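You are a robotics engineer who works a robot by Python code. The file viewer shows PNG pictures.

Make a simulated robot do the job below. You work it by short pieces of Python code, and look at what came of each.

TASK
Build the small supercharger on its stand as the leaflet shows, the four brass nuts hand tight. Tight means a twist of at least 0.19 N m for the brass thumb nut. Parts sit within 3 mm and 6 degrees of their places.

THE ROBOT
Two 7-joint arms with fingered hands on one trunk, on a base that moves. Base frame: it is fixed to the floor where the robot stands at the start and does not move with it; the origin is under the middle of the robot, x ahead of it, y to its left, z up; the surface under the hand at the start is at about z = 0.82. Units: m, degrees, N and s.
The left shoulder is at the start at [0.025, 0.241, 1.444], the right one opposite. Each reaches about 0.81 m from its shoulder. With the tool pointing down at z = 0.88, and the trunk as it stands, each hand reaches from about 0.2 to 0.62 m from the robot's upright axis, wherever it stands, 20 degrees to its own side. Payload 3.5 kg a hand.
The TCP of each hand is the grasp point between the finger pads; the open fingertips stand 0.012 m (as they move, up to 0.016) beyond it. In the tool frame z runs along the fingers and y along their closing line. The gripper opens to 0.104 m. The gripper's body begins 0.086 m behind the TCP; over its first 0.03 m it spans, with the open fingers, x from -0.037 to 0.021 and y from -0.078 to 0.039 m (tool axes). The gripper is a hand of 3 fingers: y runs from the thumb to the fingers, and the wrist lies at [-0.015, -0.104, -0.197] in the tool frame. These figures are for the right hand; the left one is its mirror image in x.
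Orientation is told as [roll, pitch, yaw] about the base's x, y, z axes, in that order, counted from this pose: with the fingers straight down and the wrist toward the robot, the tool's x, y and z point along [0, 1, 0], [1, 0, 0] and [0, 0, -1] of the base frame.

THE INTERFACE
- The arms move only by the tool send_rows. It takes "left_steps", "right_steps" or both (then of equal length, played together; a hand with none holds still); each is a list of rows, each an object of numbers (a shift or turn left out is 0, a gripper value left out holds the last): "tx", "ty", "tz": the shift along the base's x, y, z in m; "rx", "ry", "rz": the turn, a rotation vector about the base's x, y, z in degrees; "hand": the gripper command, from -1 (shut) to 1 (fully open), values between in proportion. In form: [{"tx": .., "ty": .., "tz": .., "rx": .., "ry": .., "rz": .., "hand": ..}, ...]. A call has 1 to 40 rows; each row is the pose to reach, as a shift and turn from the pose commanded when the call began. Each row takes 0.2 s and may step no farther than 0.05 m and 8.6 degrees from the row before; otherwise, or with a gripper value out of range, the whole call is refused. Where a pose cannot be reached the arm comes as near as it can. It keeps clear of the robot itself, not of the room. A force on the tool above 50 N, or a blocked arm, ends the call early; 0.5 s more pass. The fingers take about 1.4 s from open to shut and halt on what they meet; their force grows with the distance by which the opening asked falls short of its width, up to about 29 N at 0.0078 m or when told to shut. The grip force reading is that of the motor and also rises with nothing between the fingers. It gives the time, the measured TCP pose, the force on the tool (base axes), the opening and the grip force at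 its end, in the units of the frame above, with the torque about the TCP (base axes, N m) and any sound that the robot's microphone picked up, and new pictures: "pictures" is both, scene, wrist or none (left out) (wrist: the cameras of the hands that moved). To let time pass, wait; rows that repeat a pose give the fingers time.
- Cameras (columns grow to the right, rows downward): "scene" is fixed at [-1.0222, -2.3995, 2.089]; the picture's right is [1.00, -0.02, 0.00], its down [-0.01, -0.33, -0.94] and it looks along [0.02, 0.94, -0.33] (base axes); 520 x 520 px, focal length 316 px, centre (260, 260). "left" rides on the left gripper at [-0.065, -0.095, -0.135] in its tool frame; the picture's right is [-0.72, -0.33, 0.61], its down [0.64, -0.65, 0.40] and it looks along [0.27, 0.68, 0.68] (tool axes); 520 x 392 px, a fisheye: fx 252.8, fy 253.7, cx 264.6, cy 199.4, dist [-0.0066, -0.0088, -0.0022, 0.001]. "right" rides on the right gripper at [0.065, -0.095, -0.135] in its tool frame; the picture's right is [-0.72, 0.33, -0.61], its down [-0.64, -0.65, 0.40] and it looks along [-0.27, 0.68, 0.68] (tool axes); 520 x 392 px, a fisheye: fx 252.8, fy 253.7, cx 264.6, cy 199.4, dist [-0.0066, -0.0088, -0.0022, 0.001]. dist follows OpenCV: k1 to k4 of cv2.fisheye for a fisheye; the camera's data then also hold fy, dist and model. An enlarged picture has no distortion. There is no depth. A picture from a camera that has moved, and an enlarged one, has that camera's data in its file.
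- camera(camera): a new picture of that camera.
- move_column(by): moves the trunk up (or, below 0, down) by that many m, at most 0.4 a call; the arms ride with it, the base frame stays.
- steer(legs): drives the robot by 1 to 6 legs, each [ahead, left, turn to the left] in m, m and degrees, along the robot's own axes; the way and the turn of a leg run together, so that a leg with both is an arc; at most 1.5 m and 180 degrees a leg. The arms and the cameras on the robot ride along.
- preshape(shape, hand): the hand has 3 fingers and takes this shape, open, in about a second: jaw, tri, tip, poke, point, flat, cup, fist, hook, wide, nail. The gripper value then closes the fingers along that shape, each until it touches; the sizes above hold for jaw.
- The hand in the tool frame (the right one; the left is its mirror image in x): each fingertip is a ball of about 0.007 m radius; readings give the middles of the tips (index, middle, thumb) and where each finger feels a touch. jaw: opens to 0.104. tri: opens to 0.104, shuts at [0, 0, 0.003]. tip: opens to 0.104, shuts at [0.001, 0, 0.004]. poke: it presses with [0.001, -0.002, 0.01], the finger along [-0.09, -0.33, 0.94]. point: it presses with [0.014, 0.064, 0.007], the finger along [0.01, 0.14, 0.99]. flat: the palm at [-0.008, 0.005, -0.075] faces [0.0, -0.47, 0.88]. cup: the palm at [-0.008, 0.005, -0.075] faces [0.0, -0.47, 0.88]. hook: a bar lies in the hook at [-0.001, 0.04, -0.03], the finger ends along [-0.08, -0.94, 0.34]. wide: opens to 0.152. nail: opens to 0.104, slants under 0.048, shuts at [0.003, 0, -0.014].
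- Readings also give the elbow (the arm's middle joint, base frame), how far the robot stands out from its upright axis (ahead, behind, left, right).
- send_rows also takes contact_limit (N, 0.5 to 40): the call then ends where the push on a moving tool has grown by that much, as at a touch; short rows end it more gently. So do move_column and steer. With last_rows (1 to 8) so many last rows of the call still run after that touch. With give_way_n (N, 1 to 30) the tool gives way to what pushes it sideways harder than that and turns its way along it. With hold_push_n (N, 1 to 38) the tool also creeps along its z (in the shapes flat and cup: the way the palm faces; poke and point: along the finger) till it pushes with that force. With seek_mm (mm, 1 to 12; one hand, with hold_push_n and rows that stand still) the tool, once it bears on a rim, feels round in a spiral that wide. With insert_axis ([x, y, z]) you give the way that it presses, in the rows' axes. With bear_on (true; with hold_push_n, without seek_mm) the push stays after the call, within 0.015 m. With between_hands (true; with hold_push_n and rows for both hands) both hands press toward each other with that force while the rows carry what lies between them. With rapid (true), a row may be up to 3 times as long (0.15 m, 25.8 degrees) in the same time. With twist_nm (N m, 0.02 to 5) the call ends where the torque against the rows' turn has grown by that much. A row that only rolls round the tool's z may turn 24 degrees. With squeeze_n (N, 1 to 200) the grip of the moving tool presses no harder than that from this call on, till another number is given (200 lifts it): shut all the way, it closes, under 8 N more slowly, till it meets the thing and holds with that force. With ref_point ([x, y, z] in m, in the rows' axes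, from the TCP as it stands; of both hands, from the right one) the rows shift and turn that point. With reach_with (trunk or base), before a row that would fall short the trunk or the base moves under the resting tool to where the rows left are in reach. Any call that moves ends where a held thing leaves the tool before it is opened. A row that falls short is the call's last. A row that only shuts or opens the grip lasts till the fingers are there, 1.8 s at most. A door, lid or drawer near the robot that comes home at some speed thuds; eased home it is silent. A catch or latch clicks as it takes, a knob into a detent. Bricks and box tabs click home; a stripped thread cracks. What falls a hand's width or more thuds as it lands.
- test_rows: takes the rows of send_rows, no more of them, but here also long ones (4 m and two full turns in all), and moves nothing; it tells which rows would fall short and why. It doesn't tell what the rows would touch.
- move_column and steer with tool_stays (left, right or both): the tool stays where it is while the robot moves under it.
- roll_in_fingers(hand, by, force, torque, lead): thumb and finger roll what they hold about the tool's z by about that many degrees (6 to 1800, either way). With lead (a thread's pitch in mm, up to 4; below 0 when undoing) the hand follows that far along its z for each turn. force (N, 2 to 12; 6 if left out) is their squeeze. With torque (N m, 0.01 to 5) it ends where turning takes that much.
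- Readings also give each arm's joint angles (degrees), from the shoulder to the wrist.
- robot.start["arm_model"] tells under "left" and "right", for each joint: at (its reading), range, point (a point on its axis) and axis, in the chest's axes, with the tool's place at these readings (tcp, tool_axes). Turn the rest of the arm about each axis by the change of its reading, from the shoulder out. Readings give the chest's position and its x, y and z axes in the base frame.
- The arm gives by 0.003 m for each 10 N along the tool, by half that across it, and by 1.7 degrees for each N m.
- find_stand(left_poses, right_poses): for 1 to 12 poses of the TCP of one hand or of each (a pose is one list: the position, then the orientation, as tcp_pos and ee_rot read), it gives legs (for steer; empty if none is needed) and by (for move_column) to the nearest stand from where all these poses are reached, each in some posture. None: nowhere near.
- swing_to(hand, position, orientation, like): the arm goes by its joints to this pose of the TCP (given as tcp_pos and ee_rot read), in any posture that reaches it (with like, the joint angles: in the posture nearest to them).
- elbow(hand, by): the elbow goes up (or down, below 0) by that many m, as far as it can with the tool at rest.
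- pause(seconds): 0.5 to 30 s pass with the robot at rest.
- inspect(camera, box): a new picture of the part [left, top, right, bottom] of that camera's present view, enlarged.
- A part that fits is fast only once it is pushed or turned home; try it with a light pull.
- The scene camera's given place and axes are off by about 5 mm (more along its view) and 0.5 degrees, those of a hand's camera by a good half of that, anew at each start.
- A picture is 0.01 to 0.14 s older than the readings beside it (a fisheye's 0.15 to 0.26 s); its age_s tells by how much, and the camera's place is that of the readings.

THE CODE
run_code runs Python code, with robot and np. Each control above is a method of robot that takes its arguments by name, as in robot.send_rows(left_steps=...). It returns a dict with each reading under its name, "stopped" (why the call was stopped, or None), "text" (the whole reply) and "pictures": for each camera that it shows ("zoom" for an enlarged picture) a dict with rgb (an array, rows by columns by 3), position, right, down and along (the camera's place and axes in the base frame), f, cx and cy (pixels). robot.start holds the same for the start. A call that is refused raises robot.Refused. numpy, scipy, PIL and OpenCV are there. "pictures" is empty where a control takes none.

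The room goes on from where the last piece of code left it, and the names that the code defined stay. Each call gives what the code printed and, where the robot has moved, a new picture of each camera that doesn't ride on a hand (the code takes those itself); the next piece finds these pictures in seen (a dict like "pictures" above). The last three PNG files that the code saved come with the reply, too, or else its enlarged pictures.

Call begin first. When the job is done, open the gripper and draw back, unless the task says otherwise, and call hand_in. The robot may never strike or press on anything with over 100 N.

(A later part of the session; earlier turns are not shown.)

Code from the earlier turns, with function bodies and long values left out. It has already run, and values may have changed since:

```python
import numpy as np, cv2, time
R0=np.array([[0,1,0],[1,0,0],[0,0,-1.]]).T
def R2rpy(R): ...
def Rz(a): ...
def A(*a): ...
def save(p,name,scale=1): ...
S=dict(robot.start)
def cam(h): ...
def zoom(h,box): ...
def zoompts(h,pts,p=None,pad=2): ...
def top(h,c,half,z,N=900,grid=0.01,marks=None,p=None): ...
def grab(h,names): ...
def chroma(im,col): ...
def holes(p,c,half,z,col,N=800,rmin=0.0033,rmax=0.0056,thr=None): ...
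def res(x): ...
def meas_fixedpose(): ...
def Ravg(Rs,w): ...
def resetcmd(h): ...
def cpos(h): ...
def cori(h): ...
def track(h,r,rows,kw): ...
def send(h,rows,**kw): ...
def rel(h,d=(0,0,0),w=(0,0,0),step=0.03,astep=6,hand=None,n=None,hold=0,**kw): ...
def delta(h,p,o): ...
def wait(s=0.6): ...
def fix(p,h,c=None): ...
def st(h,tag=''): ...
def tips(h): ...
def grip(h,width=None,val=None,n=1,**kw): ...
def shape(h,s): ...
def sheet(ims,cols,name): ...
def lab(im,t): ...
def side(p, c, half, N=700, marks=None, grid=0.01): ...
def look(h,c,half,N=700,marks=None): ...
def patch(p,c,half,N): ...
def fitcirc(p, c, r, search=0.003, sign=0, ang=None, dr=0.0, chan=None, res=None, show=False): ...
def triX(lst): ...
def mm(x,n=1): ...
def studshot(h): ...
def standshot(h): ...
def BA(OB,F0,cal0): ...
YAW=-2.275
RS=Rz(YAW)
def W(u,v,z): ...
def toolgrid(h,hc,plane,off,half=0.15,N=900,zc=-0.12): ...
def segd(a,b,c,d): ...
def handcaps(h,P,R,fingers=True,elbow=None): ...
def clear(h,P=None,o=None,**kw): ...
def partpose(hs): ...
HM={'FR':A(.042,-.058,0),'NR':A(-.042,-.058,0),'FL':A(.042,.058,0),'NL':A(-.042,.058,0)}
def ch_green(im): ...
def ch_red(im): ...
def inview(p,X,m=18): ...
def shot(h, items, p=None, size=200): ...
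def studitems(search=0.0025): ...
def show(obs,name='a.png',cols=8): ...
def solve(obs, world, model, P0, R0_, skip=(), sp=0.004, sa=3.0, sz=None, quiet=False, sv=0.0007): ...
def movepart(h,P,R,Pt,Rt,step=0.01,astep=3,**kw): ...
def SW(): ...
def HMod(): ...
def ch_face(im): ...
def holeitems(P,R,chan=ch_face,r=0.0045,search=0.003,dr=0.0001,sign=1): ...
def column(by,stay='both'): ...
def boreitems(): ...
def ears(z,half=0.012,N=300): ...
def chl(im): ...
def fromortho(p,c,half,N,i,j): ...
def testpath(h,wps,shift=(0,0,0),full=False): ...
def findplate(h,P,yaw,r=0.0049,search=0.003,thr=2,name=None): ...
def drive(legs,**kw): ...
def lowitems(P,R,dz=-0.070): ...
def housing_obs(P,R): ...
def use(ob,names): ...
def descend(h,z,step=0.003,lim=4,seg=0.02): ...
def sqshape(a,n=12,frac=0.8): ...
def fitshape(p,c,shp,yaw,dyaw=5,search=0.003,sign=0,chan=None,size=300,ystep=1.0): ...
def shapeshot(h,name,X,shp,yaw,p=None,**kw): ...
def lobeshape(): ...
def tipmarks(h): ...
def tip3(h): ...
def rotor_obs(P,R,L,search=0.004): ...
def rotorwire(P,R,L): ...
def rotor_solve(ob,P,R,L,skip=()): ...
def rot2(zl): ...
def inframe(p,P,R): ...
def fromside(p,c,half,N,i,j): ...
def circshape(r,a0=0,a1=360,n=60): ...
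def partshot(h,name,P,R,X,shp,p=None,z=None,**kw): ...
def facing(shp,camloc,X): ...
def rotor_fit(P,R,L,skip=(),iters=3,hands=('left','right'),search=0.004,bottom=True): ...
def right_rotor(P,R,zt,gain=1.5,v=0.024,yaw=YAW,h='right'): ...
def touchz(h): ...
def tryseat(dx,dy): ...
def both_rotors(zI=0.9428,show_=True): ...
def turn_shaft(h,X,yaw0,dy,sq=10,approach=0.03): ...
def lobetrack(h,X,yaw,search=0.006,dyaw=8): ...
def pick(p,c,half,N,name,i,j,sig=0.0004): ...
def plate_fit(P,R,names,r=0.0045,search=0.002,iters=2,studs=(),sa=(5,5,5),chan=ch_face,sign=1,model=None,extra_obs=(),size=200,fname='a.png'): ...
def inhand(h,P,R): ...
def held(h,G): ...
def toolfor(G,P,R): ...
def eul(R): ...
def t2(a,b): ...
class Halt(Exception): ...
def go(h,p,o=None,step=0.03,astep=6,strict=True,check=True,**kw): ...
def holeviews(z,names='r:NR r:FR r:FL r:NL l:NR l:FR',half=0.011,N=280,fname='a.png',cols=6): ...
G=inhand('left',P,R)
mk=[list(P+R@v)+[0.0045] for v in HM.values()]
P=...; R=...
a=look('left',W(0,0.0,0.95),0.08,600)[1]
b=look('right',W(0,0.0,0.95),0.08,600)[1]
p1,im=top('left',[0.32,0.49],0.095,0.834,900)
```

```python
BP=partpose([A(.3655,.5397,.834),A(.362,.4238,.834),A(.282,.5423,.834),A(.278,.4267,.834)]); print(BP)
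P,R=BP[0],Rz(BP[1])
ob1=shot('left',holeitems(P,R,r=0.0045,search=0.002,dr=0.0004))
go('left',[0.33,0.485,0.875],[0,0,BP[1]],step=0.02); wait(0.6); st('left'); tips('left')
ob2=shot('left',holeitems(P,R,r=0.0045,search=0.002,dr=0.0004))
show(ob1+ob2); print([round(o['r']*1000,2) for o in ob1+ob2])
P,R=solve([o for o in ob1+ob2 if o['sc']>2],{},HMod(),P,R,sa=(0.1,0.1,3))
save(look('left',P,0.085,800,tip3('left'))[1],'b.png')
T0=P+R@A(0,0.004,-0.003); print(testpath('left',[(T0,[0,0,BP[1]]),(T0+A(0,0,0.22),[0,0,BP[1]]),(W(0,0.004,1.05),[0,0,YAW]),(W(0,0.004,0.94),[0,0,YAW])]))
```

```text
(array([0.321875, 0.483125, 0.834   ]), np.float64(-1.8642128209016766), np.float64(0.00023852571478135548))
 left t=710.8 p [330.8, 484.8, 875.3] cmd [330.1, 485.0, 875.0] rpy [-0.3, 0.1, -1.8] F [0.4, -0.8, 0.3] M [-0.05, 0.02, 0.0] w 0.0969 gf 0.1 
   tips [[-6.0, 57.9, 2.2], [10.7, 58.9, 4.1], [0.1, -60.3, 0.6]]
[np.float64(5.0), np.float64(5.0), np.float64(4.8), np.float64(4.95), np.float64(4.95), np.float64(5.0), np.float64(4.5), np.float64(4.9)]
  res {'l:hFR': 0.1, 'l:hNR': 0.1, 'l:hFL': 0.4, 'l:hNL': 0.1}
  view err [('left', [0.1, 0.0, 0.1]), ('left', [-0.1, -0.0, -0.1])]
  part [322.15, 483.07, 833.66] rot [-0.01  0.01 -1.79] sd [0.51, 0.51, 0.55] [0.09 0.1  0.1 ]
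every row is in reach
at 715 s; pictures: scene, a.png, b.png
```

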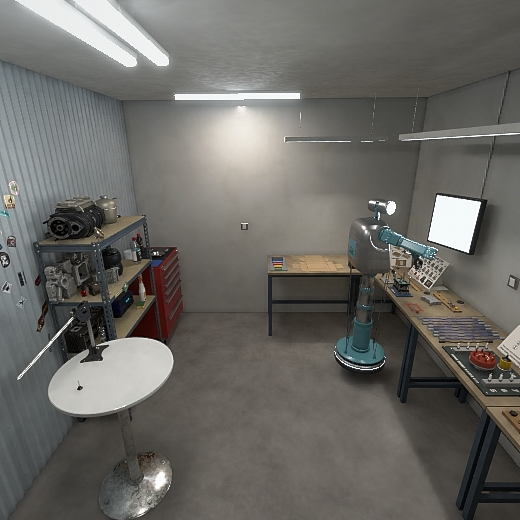

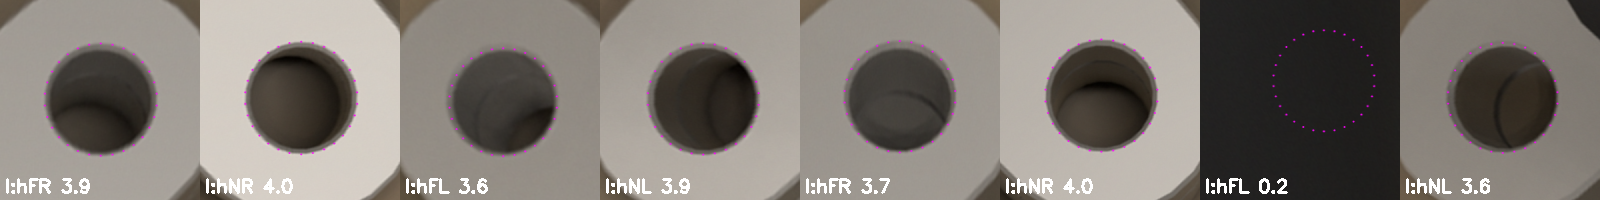

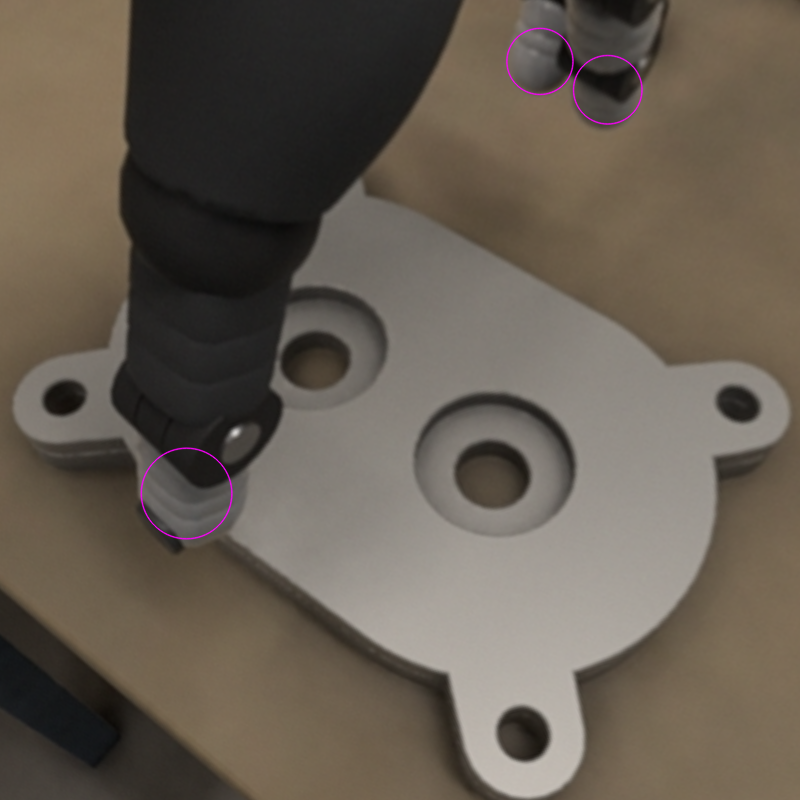

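```python
BPP,BPR=P,R; yaw=eul(R)[2]
T0=P+R@A(0,0.004,0); T0[2]=0.8335
go('left',T0+A(0,0,0.02),[0,0,yaw],step=0.01); descend('left',T0[2],step=0.004,lim=3); wait(0.5)
P2,y2,n=findplate('left',P,yaw,r=0.005); print(n)
print(mm(touchz('left')))
if np.linalg.norm((P2-P)[:2])<0.002:
    grip('left',0.094,n=2,squeeze_n=8); grip('left',val=-1,n=2,squeeze_n=8); st('left'); tips('left'); print(mm(touchz('left')))
    grip('left',val=-1,n=3,squeeze_n=20); st('left'); tips('left'); print(mm(touchz('left')))
save(look('left',P,0.085,800,tip3('left'))[1],'b.png')
```

```text
left t=719.8 p [321.1, 486.8, 833.4] cmd [322.2, 487.0, 833.5] rpy [-0.3, 0.1, -1.8] F [-0.4, -0.1, -1.0] M [0.01, 0.01, 0.02] w 0.0969 gf 0.0 
  res {'l:hFR': 0.3, 'l:hNR': 0.4, 'l:hNL': 0.3}
  view err [('left', [0.0, -0.0, -0.1])]
  part [321.78, 483.08, 833.69] rot [-0.    0.01 -1.7 ] sd [0.71, 0.7, 0.28] [0.09 0.09 0.14]
3
[]
 left t=723.9 p [321.0, 486.7, 833.2] cmd [322.2, 487.0, 833.5] rpy [-0.3, 0.1, -1.8] F [-0.3, -0.3, -0.4] M [0.0, -0.03, -0.01] w 0.0864 gf 7.7 
   tips [[-6.9, 50.0, 4.1], [10.4, 50.0, 4.7], [-0.4, -50.2, 2.8]]
[[-5.7, 45.2, 1.8], [10.6, 45.4, 4.6], [0.1, -45.2, 0.6]]
 left t=724.7 p [321.2, 486.6, 833.1] cmd [322.2, 487.0, 833.5] rpy [-0.3, 0.0, -1.9] F [-0.1, -0.6, -0.4] M [-0.05, -0.04, -0.05] w 0.0844 gf 20.2 
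   tips [[-5.5, 47.7, 3.8], [11.1, 49.4, 3.7], [-0.4, -50.2, 2.8]]
[[-6.5, 43.6, 3.1], [11.4, 43.8, 4.2], [-1.2, -45.4, 1.4]]
at 725 s; pictures: scene, b.png
```

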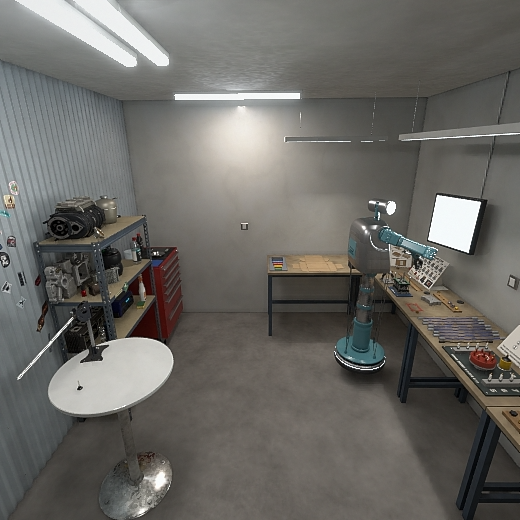

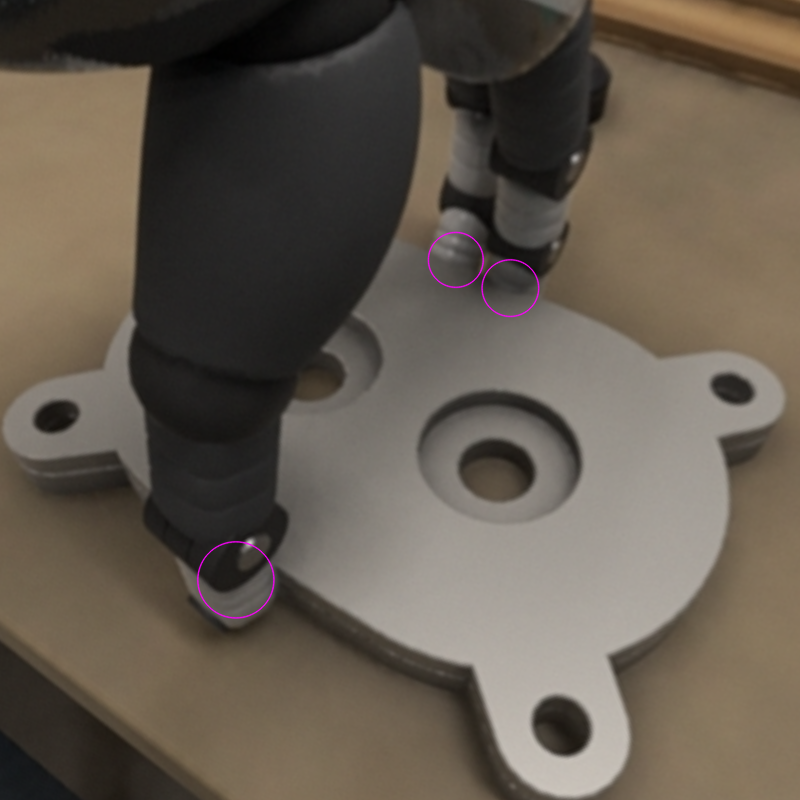

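```python
G=inhand('left',P2,Rz(y2))
rel('left',[0,0,0.015],step=0.004); wait(1.0); st('left'); tips('left'); print(mm(touchz('left')),S['left_mean force'])
P,R=held('left',G); P,R=plate_fit(P,R,'l:hNR l:hFR l:hNL',r=0.005,search=0.003,iters=3)
G1=inhand('left',P,R); print(mm(G[0]),mm(G1[0]))
wait(3); st('left'); tips('left');P,R=plate_fit(P,R,'l:hNR l:hFR l:hNL',r=0.005,search=0.003,iters=2)
```

```text
left t=726.8 p [322.3, 486.4, 849.1] cmd [322.3, 486.9, 848.6] rpy [-0.2, 0.1, -1.8] F [-0.4, -0.4, -3.6] M [0.02, -0.05, -0.01] w 0.0844 gf 20.1 
   tips [[-5.5, 47.7, 3.8], [11.1, 49.4, 3.7], [-0.4, -50.2, 2.8]]
[[-6.3, 44.1, 2.2], [11.1, 44.8, 3.6], [-0.3, -45.7, 0.9]] [0.25, -0.23, -4.06]
  res {'l:hNR': 0.0, 'l:hFR': 0.0, 'l:hNL': 0.0}
  view err [('left', [-0.0, 0.0, -0.0])]
  part [321.78, 483.01, 849.19] rot [ 1.5   0.4  -1.81] sd [0.72, 0.7, 0.73] [0.55 0.55 0.18]
[-4.0, -0.3, -0.2] [-3.9, -0.4, -0.6]
 left t=729.8 p [322.3, 486.4, 849.1] cmd [322.3, 486.9, 848.6] rpy [-0.3, 0.1, -1.8] F [-0.7, 0.8, -3.5] M [0.09, -0.01, 0.01] w 0.0844 gf 19.5 
   tips [[-5.5, 47.7, 3.8], [11.1, 49.4, 3.7], [-0.4, -50.2, 2.8]]
  res {'l:hNR': 0.0, 'l:hFR': 0.0, 'l:hNL': 0.0}
  view err [('left', [0.0, 0.0, -0.0])]
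  part [321.75, 482.95, 849.21] rot [ 1.39  0.49 -1.82] sd [0.72, 0.7, 0.73] [0.54 0.55 0.18]
at 730 s; pictures: scene, a.png
```

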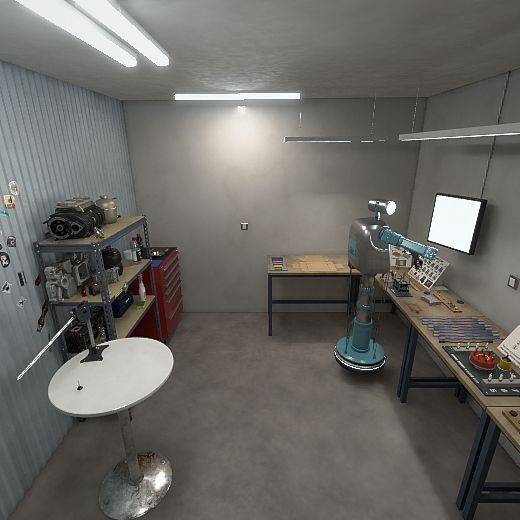

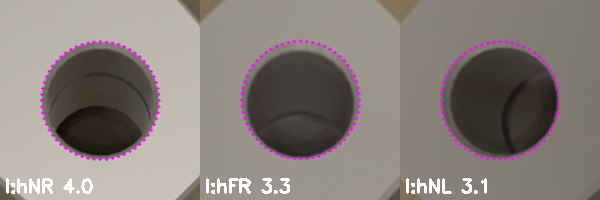

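```python
G=inhand('left',P,R); Tp,To=toolfor(G,W(0,0,1.062),RS); print(mm(Tp),R2rpy(To))
go('left',[0.335,0.487,Tp[2]],To,step=0.015); go('left',Tp,To,step=0.015); st('left')
go('right',[0.47,0.10,1.10],[0,0,85]); go('right',[0.485,0.18,1.06],[0,0,100],step=0.015); wait(0.8)
go('left',cpos('left')-A(0,0,0.012),step=0.005,contact_limit=3); wait(0.6)
P,R=held('left',G)
NM='r:hNR r:hFR r:hFL r:hNL l:hNR l:hFR l:hNL'; SD='r:sNR r:sFR r:sFL r:sNL l:sNR l:sFR l:sNL'
P,R=plate_fit(P,R,NM,r=0.005,studs=SD,search=0.003,iters=3,thr=1.4); print('off',mm(P-W(0,0,P[2])),eul(RS.T@R))
Xc=W(0,0,1.03); sheet([look('right',Xc,0.10,700)[1],look('left',Xc,0.10,700)[1]],2,'b.png')
```

```text
[349.5, 243.8, 1061.3] [-1.4878932  -0.44741691 -2.23642374]
 left t=737.8 p [348.6, 242.1, 1062.4] cmd [349.4, 243.6, 1061.5] rpy [-1.2, -0.7, -2.5] F [0.0, -0.2, -4.2] M [-0.01, 0.0, 0.04] w 0.0844 gf 19.7 
  res {'l:sNR': 0.1, 'l:sNL': 0.4, 'r:sFR': 0.1, 'r:sNR': 0.1, 'r:hNR': 0.2, 'r:hFR': 0.1, 'r:hNL': 0.5, 'l:hNR': 0.1, 'l:hFR': 0.1, 'l:hNL': 0.3}
  view err [('left', [0.2, -0.3, 0.0]), ('right', [0.9, -0.1, 0.0])]
  part [349.65, 239.9, 1049.82] rot [ 1.38 -0.36 -3.06] sd [0.15, 0.17, 0.26] [0.17 0.24 0.1 ]
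off [0.7, 0.0, 0.0] [1.38, -0.36, -0.79]
at 745 s; pictures: scene, a.png, b.png
```

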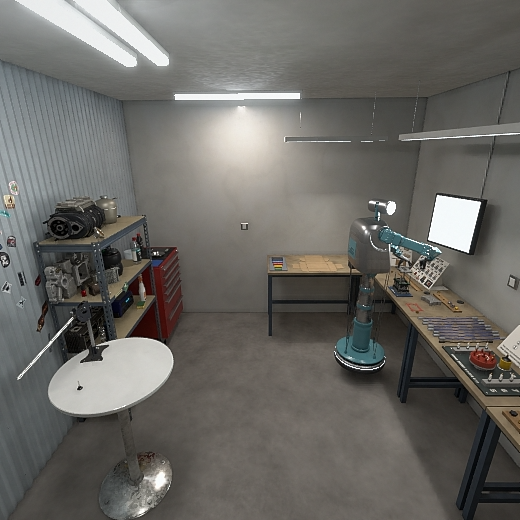

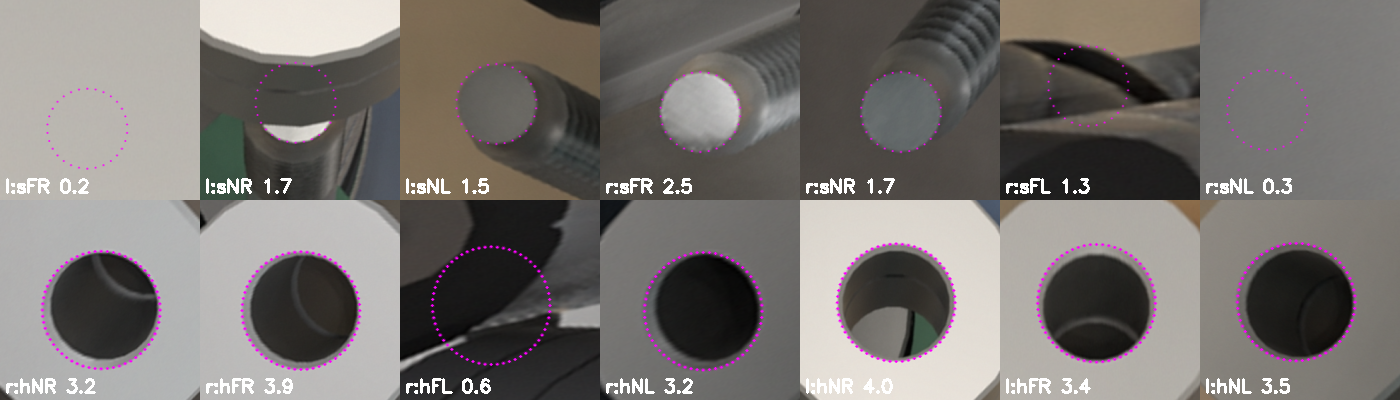

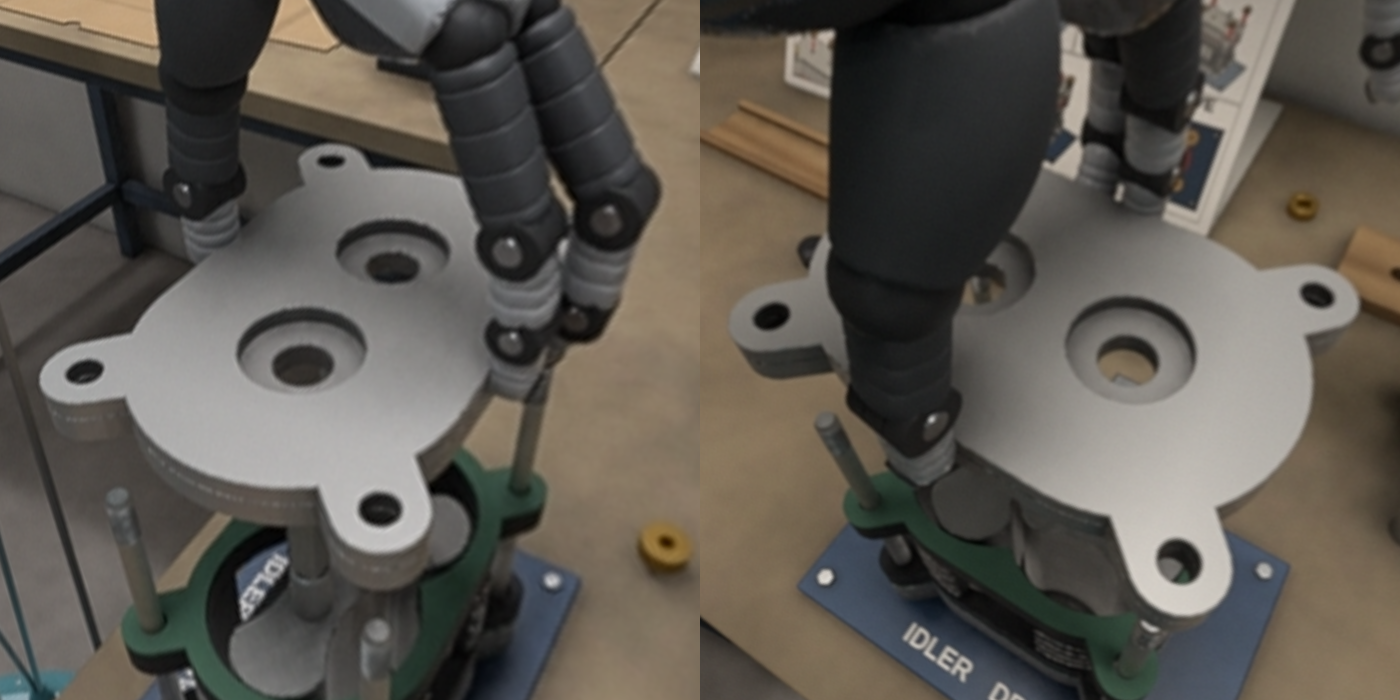

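```python
movepart('left',P,R,W(0,0,1.049),RS,step=0.005,contact_limit=3); wait(0.8); st('left'); print(mm(touchz('left')))
NM='r:hNR r:hFR r:hNL l:hNR l:hFR l:hNL'; SD='r:sNR r:sFR l:sNR l:sNL'
P,R=plate_fit(W(0,0,1.049),RS,NM,r=0.005,studs=SD,search=0.002,iters=2,thr=1.4); print('off',mm(P-W(0,0,P[2])),eul(RS.T@R))
wait(4)
P,R=plate_fit(W(0,0,1.049),RS,NM,r=0.005,studs=SD,search=0.002,iters=2,thr=1.4); print('off',mm(P-W(0,0,P[2])),eul(RS.T@R))
```

```text
left t=746.2 p [349.9, 242.4, 1047.9] cmd [348.6, 243.5, 1048.7] rpy [-2.7, -0.1, -1.5] F [-0.2, 0.2, -3.9] M [0.02, 0.0, -0.02] w 0.0848 gf 20.1 
[[-6.5, 43.5, 2.1], [11.0, 43.4, 4.2], [0.4, -44.7, 0.9]]
  res {'l:sNR': 0.3, 'l:sNL': 0.2, 'r:sFR': 0.1, 'r:sNR': 0.1, 'r:hNR': 0.2, 'r:hFR': 0.2, 'r:hNL': 0.5, 'l:hNR': 0.1, 'l:hFR': 0.2, 'l:hNL': 0.3}
  view err [('left', [-0.6, -0.4, 0.2]), ('right', [0.8, -0.1, -0.0])]
  part [348.61, 239.15, 1048.62] rot [-0.14  0.14 -1.63] sd [0.15, 0.17, 0.26] [0.17 0.23 0.09]
off [-0.3, -0.7, 0.0] [-0.14, 0.14, 0.65]
  res {'l:sNR': 0.4, 'l:sNL': 0.2, 'r:sFR': 0.2, 'r:sNR': 0.1, 'r:hNR': 0.2, 'r:hFR': 0.3, 'r:hNL': 0.5, 'l:hNR': 0.2, 'l:hFR': 0.3, 'l:hNL': 0.3}
  view err [('left', [-1.0, -0.3, 0.4]), ('right', [0.9, -0.1, -0.0])]
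  part [348.45, 238.79, 1048.61] rot [ 0.69  0.13 -0.86] sd [0.15, 0.17, 0.27] [0.17 0.23 0.1 ]
off [-0.5, -1.1, 0.0] [0.69, 0.13, 1.42]
at 750 s; pictures: scene, a.png
```

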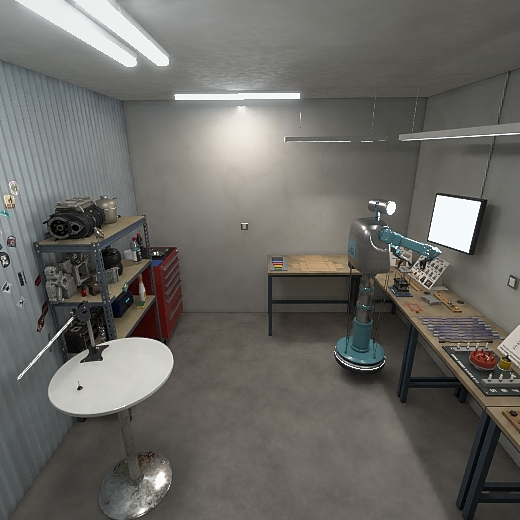

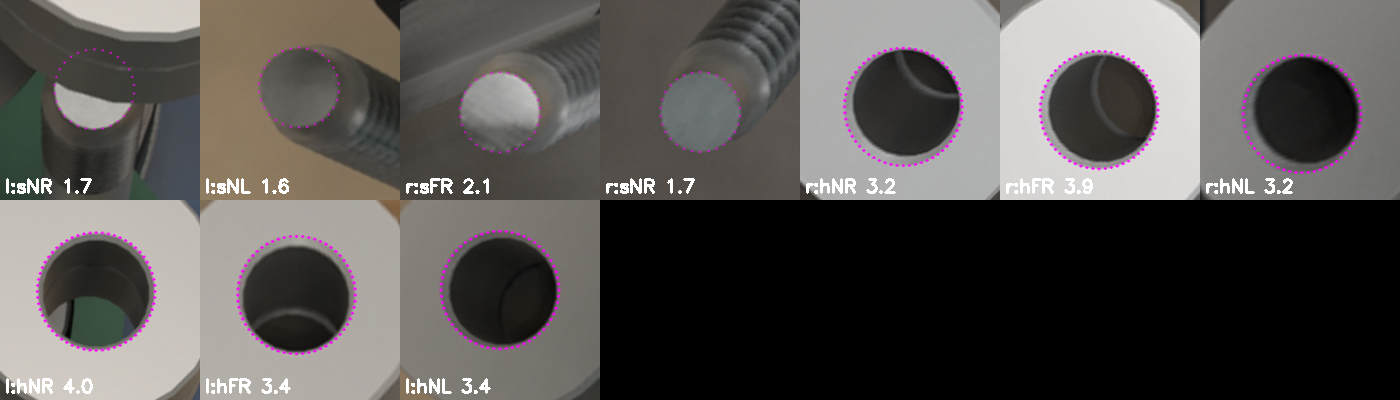

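```python
st('left'); tips('left'); print(mm(touchz('left')))
G=inhand('left',P,R); print(mm(G[0]), eul(cori('left').T@R@R0))
X=P+R@A(0.045,0.005,0.01); X2=P+R@A(-0.045,0.005,0.01)
sheet([look('right',X,0.035,600)[1],look('right',X2,0.035,600)[1],look('left',X2,0.035,600)[1]],3,'a.png')
```

```text
left t=750.2 p [349.9, 242.4, 1047.9] cmd [348.6, 243.5, 1048.7] rpy [-2.7, -0.1, -1.5] F [0.5, 0.2, -4.2] M [0.0, 0.0, 0.04] w 0.0841 gf 20.3 
   tips [[-5.5, 47.7, 3.8], [11.9, 49.0, 3.9], [0.6, -50.0, 3.1]]
[[-5.3, 44.0, 2.6], [12.0, 43.4, 3.6], [0.1, -44.6, 1.1]]
[-4.7, -0.1, 0.3] [0.22, 3.48, -0.66]
at 750 s; pictures: a.png
```

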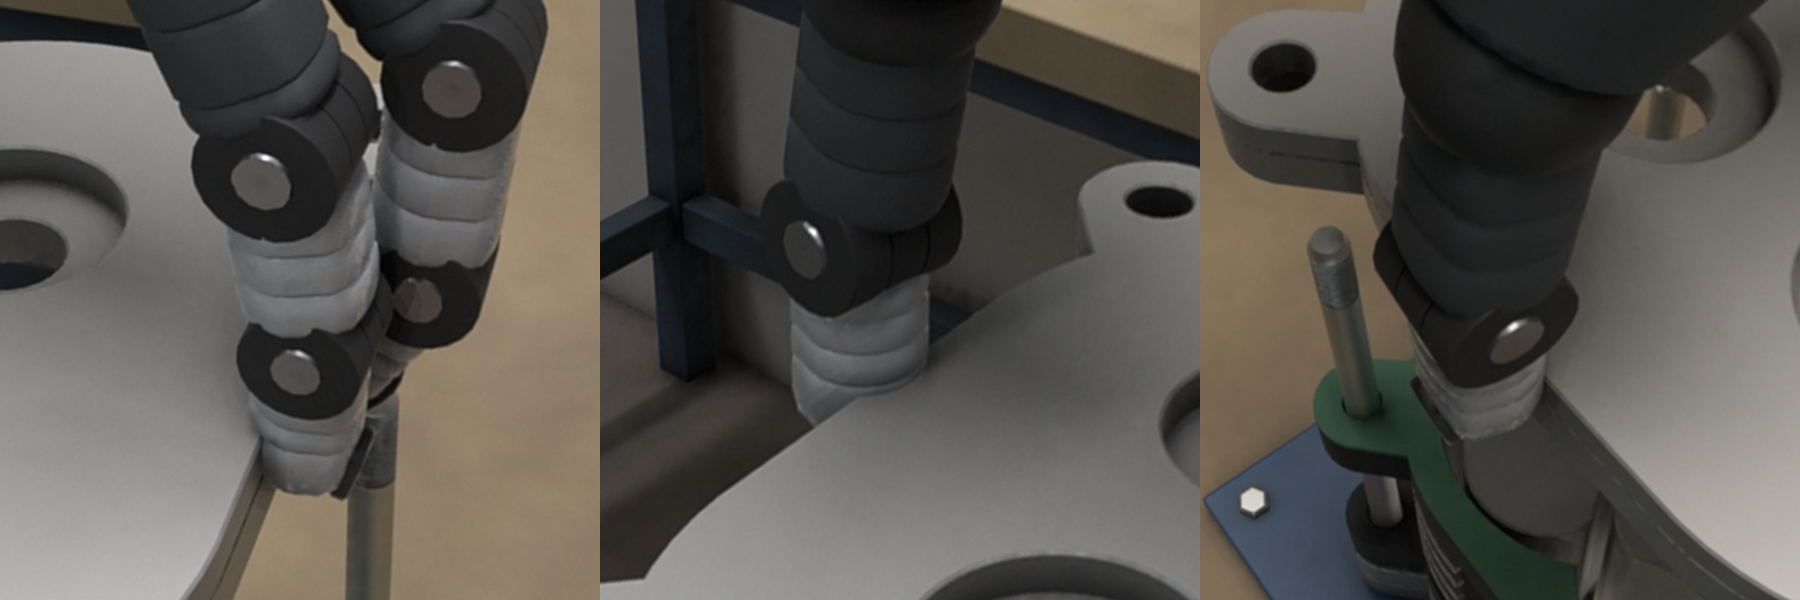

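```python
def anchor(h,names): return [o for o in shot(h,[it for it in studitems() if it[0] in names.split()]) if o['sc']>1.3]
def now(obs): return [dict(o,t=S['time']) for o in obs]
AN=anchor('right','sNR sFR'); print(len(AN))
def pf(z,studs='l:sNR l:sNL',search=0.002):
    P,R=plate_fit(W(0,0,z),RS,NM,r=0.005,studs=studs,search=search,iters=2,thr=1.5,extra_obs=now(AN)); print('off',mm(P-W(0,0,P[2])),eul(RS.T@R)); return P,R
movepart('left',P,R,W(0,0,1.046),RS,step=0.005,contact_limit=3); wait(0.5); st('left')
P,R=pf(1.046)
if np.linalg.norm((P-W(0,0,P[2]))[:2])<0.001 and max(map(abs,eul(RS.T@R)))<1:
    movepart('left',P,R,W(0,0,1.045),RS,n=1)
    rel('left',[0,0,-0.026],step=0.004,contact_limit=3); st('left')
    if not S['stopped']:
        wait(0.5); P,R=pf(1.019,studs=())
```

```text
2
 left t=751.4 p [349.7, 243.8, 1046.3] cmd [349.2, 244.6, 1046.0] rpy [-3.3, -0.2, -2.8] F [0.9, -0.5, -4.1] M [0.07, -0.02, 0.0] w 0.0844 gf 20.2 
  res {'r:hNR': 0.1, 'r:hFR': 0.1, 'r:hNL': 0.6, 'l:hNR': 0.1, 'l:hFR': 0.1, 'l:hNL': 0.4, 'r:sFR': 0.0, 'r:sNR': 0.2}
  view err [('right', [0.9, -0.1, 0.0]), ('left', [-0.9, -0.3, -0.2])]
  part [348.93, 240.0, 1046.63] rot [-0.48  0.09 -2.88] sd [0.3, 0.34, 0.44] [0.18 0.24 0.1 ]
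off [-0.0, 0.1, 0.0] [-0.48, 0.09, -0.6]
 left t=753.7 p [348.8, 245.8, 1018.3] cmd [349.1, 244.7, 1018.4] rpy [-3.0, -0.2, -2.2] F [-0.9, 0.2, -4.0] M [0.01, -0.01, 0.03] w 0.0844 gf 20.3 
  res {'r:hNR': 0.1, 'r:hFR': 0.2, 'r:hNL': 0.3, 'l:hNR': 0.2, 'l:hFR': 0.1, 'l:hNL': 0.2, 'r:sFR': 0.3, 'r:sNR': 0.1}
  view err [('right', [0.8, -0.0, -0.0]), ('left', [-0.4, -0.6, -0.3])]
  part [348.88, 240.87, 1018.0] rot [ 0.26  0.08 -2.33] sd [0.28, 0.33, 0.46] [0.19 0.26 0.1 ]
off [-0.1, 1.0, 0.0] [0.26, 0.08, -0.06]
at 754 s; pictures: scene, a.png
```

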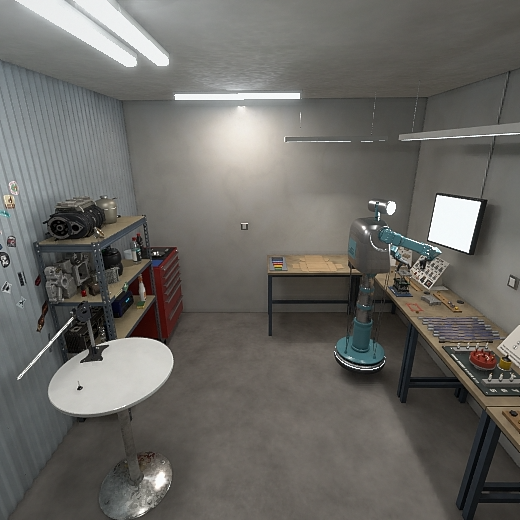

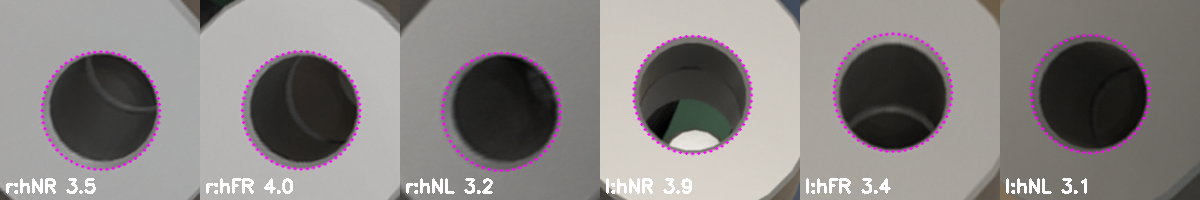

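```python
movepart('left',P,R,W(0,0.0002,1.0175),RS,n=1)
rel('left',[0,0,-0.02],step=0.003,contact_limit=3); st('left')
if not S['stopped']:
    rel('left',[0,0,-0.02],step=0.004,contact_limit=3); st('left')
wait(0.5)
z=cpos('left')[2]; P,R=pf(z,studs=())
Xc=W(0,0,z); sheet([look('right',Xc,0.09,700)[1],look('left',Xc,0.09,700)[1]],2,'b.png')
```

```text
left t=756.5 p [348.4, 244.2, 996.4] cmd [349.1, 243.9, 997.7] rpy [-3.3, -0.5, -2.4] F [-0.4, 0.2, -4.3] M [-0.01, 0.04, 0.02] w 0.0844 gf 20.4 
 left t=758.0 p [348.7, 243.7, 978.0] cmd [349.0, 243.9, 977.7] rpy [-3.3, -0.5, -2.4] F [0.0, 0.7, -4.1] M [0.03, -0.04, 0.0] w 0.0844 gf 20.2 
  res {'r:hNR': 0.4, 'r:hFR': 0.2, 'r:hNL': 0.5, 'l:hNR': 0.3, 'l:hFR': 0.1, 'l:hNL': 0.3, 'r:sFR': 0.3, 'r:sNR': 0.2}
  view err [('right', [0.8, -0.0, -0.1]), ('left', [-0.3, 0.2, 0.2])]
  part [348.92, 239.26, 977.71] rot [ 0.32 -0.14 -2.35] sd [0.27, 0.32, 0.49] [0.22 0.29 0.1 ]
off [-0.0, -0.6, 0.0] [0.32, -0.14, -0.08]
at 759 s; pictures: scene, a.png, b.png
```

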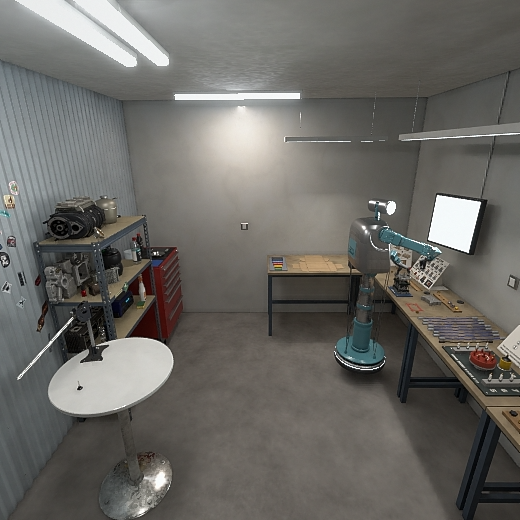

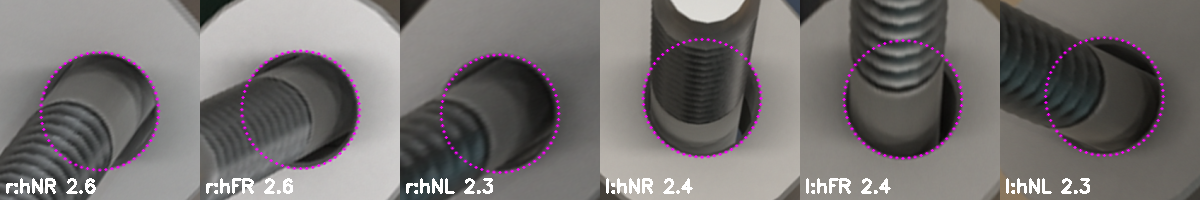

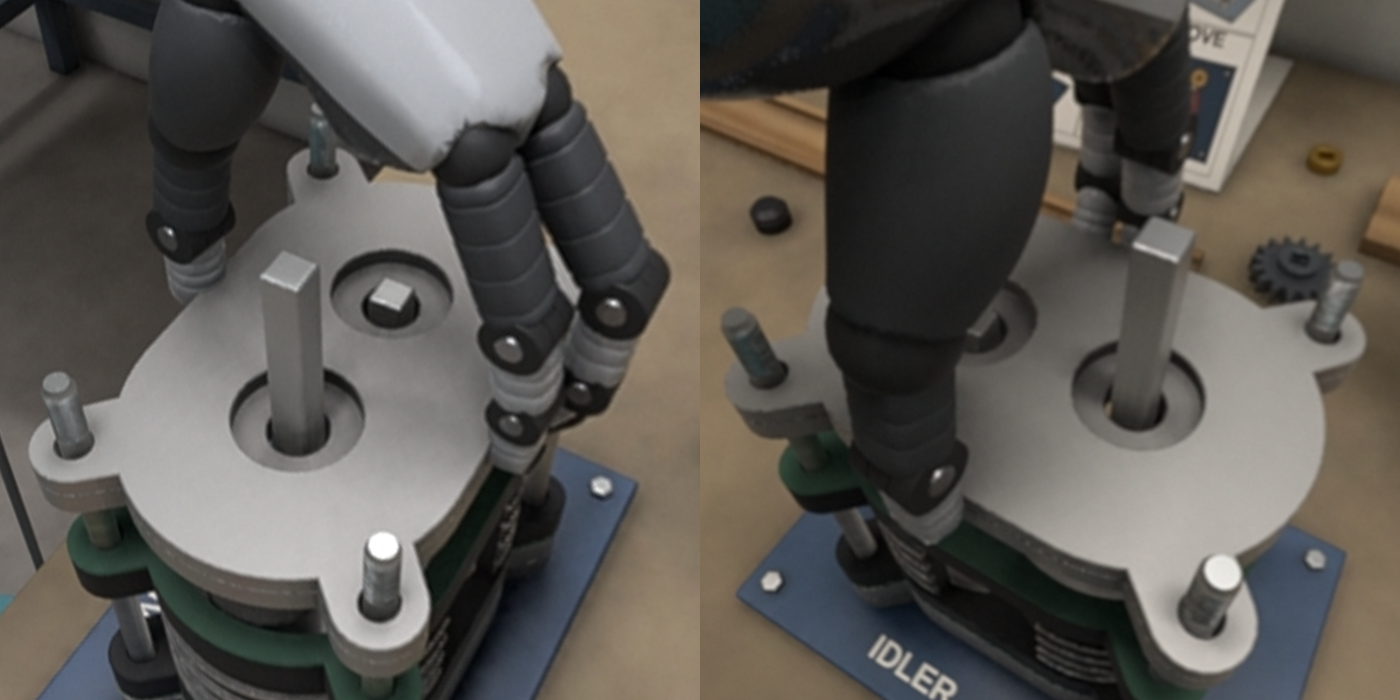

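```python
rel('left',[0,0.0004,-0.022],step=0.004,contact_limit=3); st('left')
if not S['stopped']:
    rel('left',[0,0,-0.012],step=0.002,contact_limit=5); st('left')
wait(0.6); st('left'); print(mm(touchz('left')))
P,R=pf(0.947,studs='l:sNR l:sFR l:sNL',search=0.003)
Xc=W(0,0,0.95); sheet([look('right',Xc,0.09,700)[1],look('left',Xc,0.09,700)[1]],2,'b.png')
```

```text
left t=760.1 p [349.7, 243.9, 956.3] cmd [349.1, 244.2, 955.8] rpy [-3.1, -0.3, -2.3] F [0.0, 0.7, -4.2] M [0.01, -0.01, -0.01] w 0.0844 gf 19.7 
 left t=761.7 p [353.1, 243.2, 955.7] cmd [353.1, 243.2, 955.7] rpy [-3.3, -1.1, -2.4] F [3.4, -0.8, 8.5] M [0.13, -0.21, -0.05] w 0.0321 gf 20.2 STOP:stopped in row 6 (left hand): the force on the tool changed by as much as was asked; the commanded pose now lies on the row's line, as far along as the tool got
 left t=762.4 p [350.9, 244.1, 955.6] cmd [353.1, 243.2, 955.7] rpy [-3.3, -1.2, -2.3] F [-1.2, 3.0, 8.7] M [-0.01, 0.06, 0.05] w 0.0133 gf 19.9 
[]
  res {'l:sNR': 0.4, 'r:hNR': 0.0, 'r:hFR': 0.0, 'r:sFR': 0.4, 'r:sNR': 0.1}
  view err [('left', [-0.2, -2.1, -0.0]), ('right', [0.8, 0.0, -0.1])]
  part [349.38, 239.81, 947.32] rot [-0.5  -0.32 -2.54] sd [2.05, 1.68, 3.46] [3.89 2.19 0.99]
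off [0.4, -0.1, 0.0] [-0.5, -0.32, -0.27]
at 763 s; pictures: scene, a.png, b.png
```

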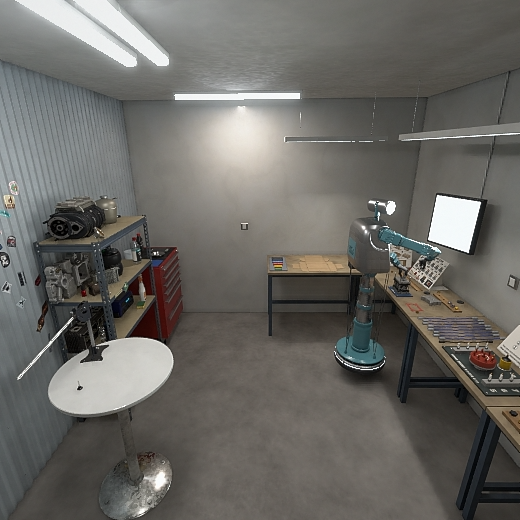

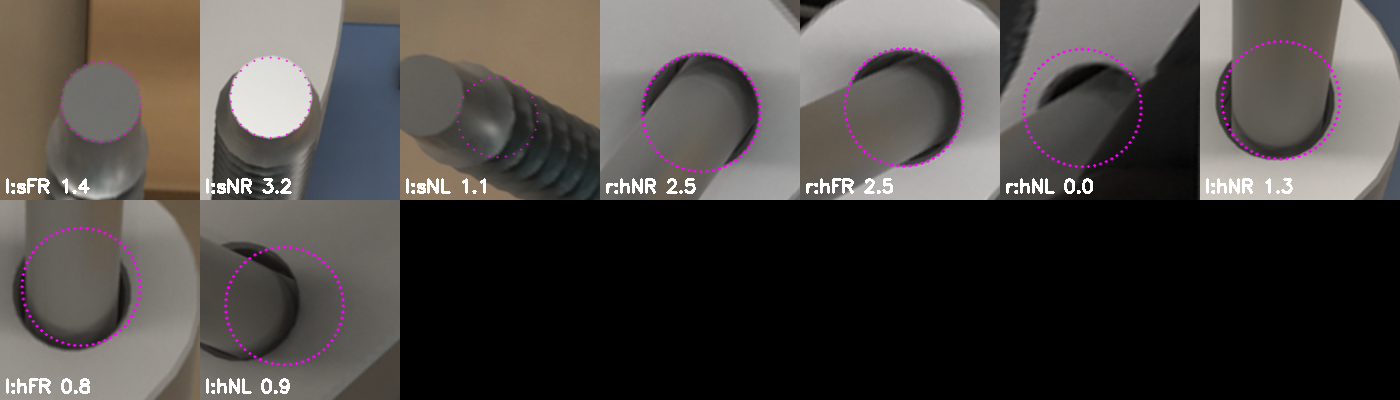

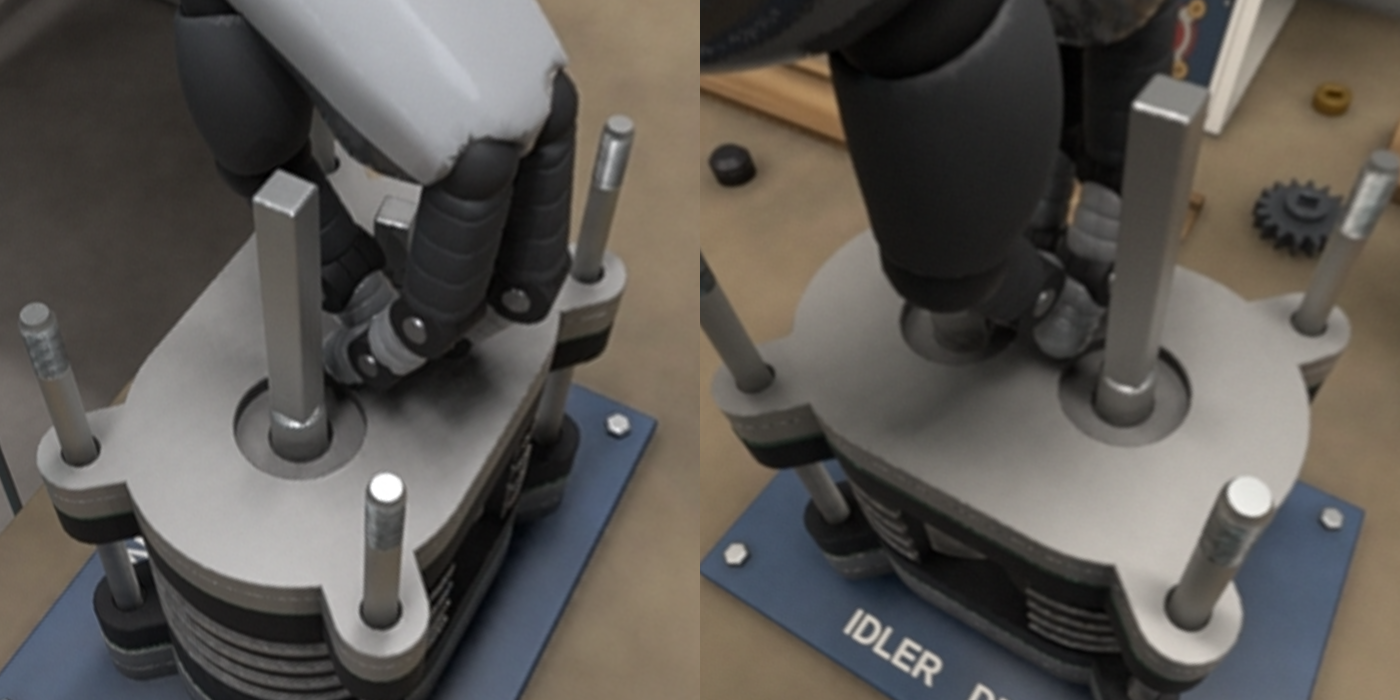

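```python
rel('left',[-0.002,0,0.004],step=0.002); st('left'); tips('left'); print(mm(touchz('left')))
grip('left',0.06,n=3,squeeze_n=8); st('left'); tips('left')
rel('left',[0,0.004,0.11],step=0.012,contact_limit=4); st('left')
go('left',[0.40,0.36,1.08],[0,5,-40]); go('left',[0.47,0.42,1.10],[0,10,-65])
go('right',[0.45,0.18,1.09],[0,5,60]); go('right',W(0.02,0,1.085),[0,10,5]); wait(0.8)
ALLH='r:hNR r:hFR r:hFL l:hNR l:hFR l:hFL l:hNL'; ALLS='r:sNR r:sFR r:sFL r:sNL l:sNR l:sFR l:sFL l:sNL'
P,R=plate_fit(W(0,0,0.947),RS,ALLH,r=0.005,studs=ALLS,fname='c.png',thr=1.0)
a=look('left',W(0,0.0,0.96),0.08,700)[1]; b=look('right',W(0,0.0,0.96),0.08,700)[1]
sheet([a,b],2,'b.png')
```

```text
(cmd reset left, off by [-3.7 -1.2 -5.8])
 left t=764.2 p [347.4, 242.0, 953.9] cmd [347.4, 242.0, 953.9] rpy [-3.4, -0.4, -2.4] F [2.1, -5.3, 0.2] M [0.05, 0.06, -0.01] w 0.0 gf 20.1 
   tips [[-3.8, -9.0, -1.5], [11.0, -5.6, -1.7], [3.0, 17.4, -8.0]]
[]
 left t=766.2 p [349.7, 243.5, 958.7] cmd [347.4, 242.0, 953.9] rpy [-3.3, -0.7, -2.1] F [-0.1, 0.7, 15.8] M [0.05, 0.13, 0.0] w 0.0614 gf 0.0 
   tips [[-6.1, 36.8, 3.2], [11.7, 36.9, 4.5], [-0.3, -38.5, 2.5]]
 left t=771.0 p [346.5, 248.5, 1062.0] cmd [347.0, 247.2, 1063.0] rpy [-3.2, -0.5, -2.3] F [0.4, 0.9, -0.2] M [-0.03, -0.03, 0.02] w 0.0611 gf 0.1 
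  res {'l:sFR': 0.1, 'l:sNR': 0.2, 'l:sFL': 0.3, 'l:sNL': 0.2, 'r:sFR': 0.2, 'r:sFL': 0.3, 'r:sNL': 0.4, 'r:hNR': 0.3, 'r:hFR': 0.4, 'r:hFL': 0.4, 'l:hNR': 0.2, 'l:hFR': 0.0, 'l:hFL': 0.3, 'l:hNL': 0.1}
  view err [('left', [0.3, -0.0, 0.2]), ('right', [0.6, -0.1, 0.5])]
  part [348.72, 240.65, 947.4] rot [ 0.09  0.14 -2.28] sd [0.15, 0.22, 0.39] [0.22 0.32 0.11]
at 779 s; pictures: scene, c.png, b.png
```

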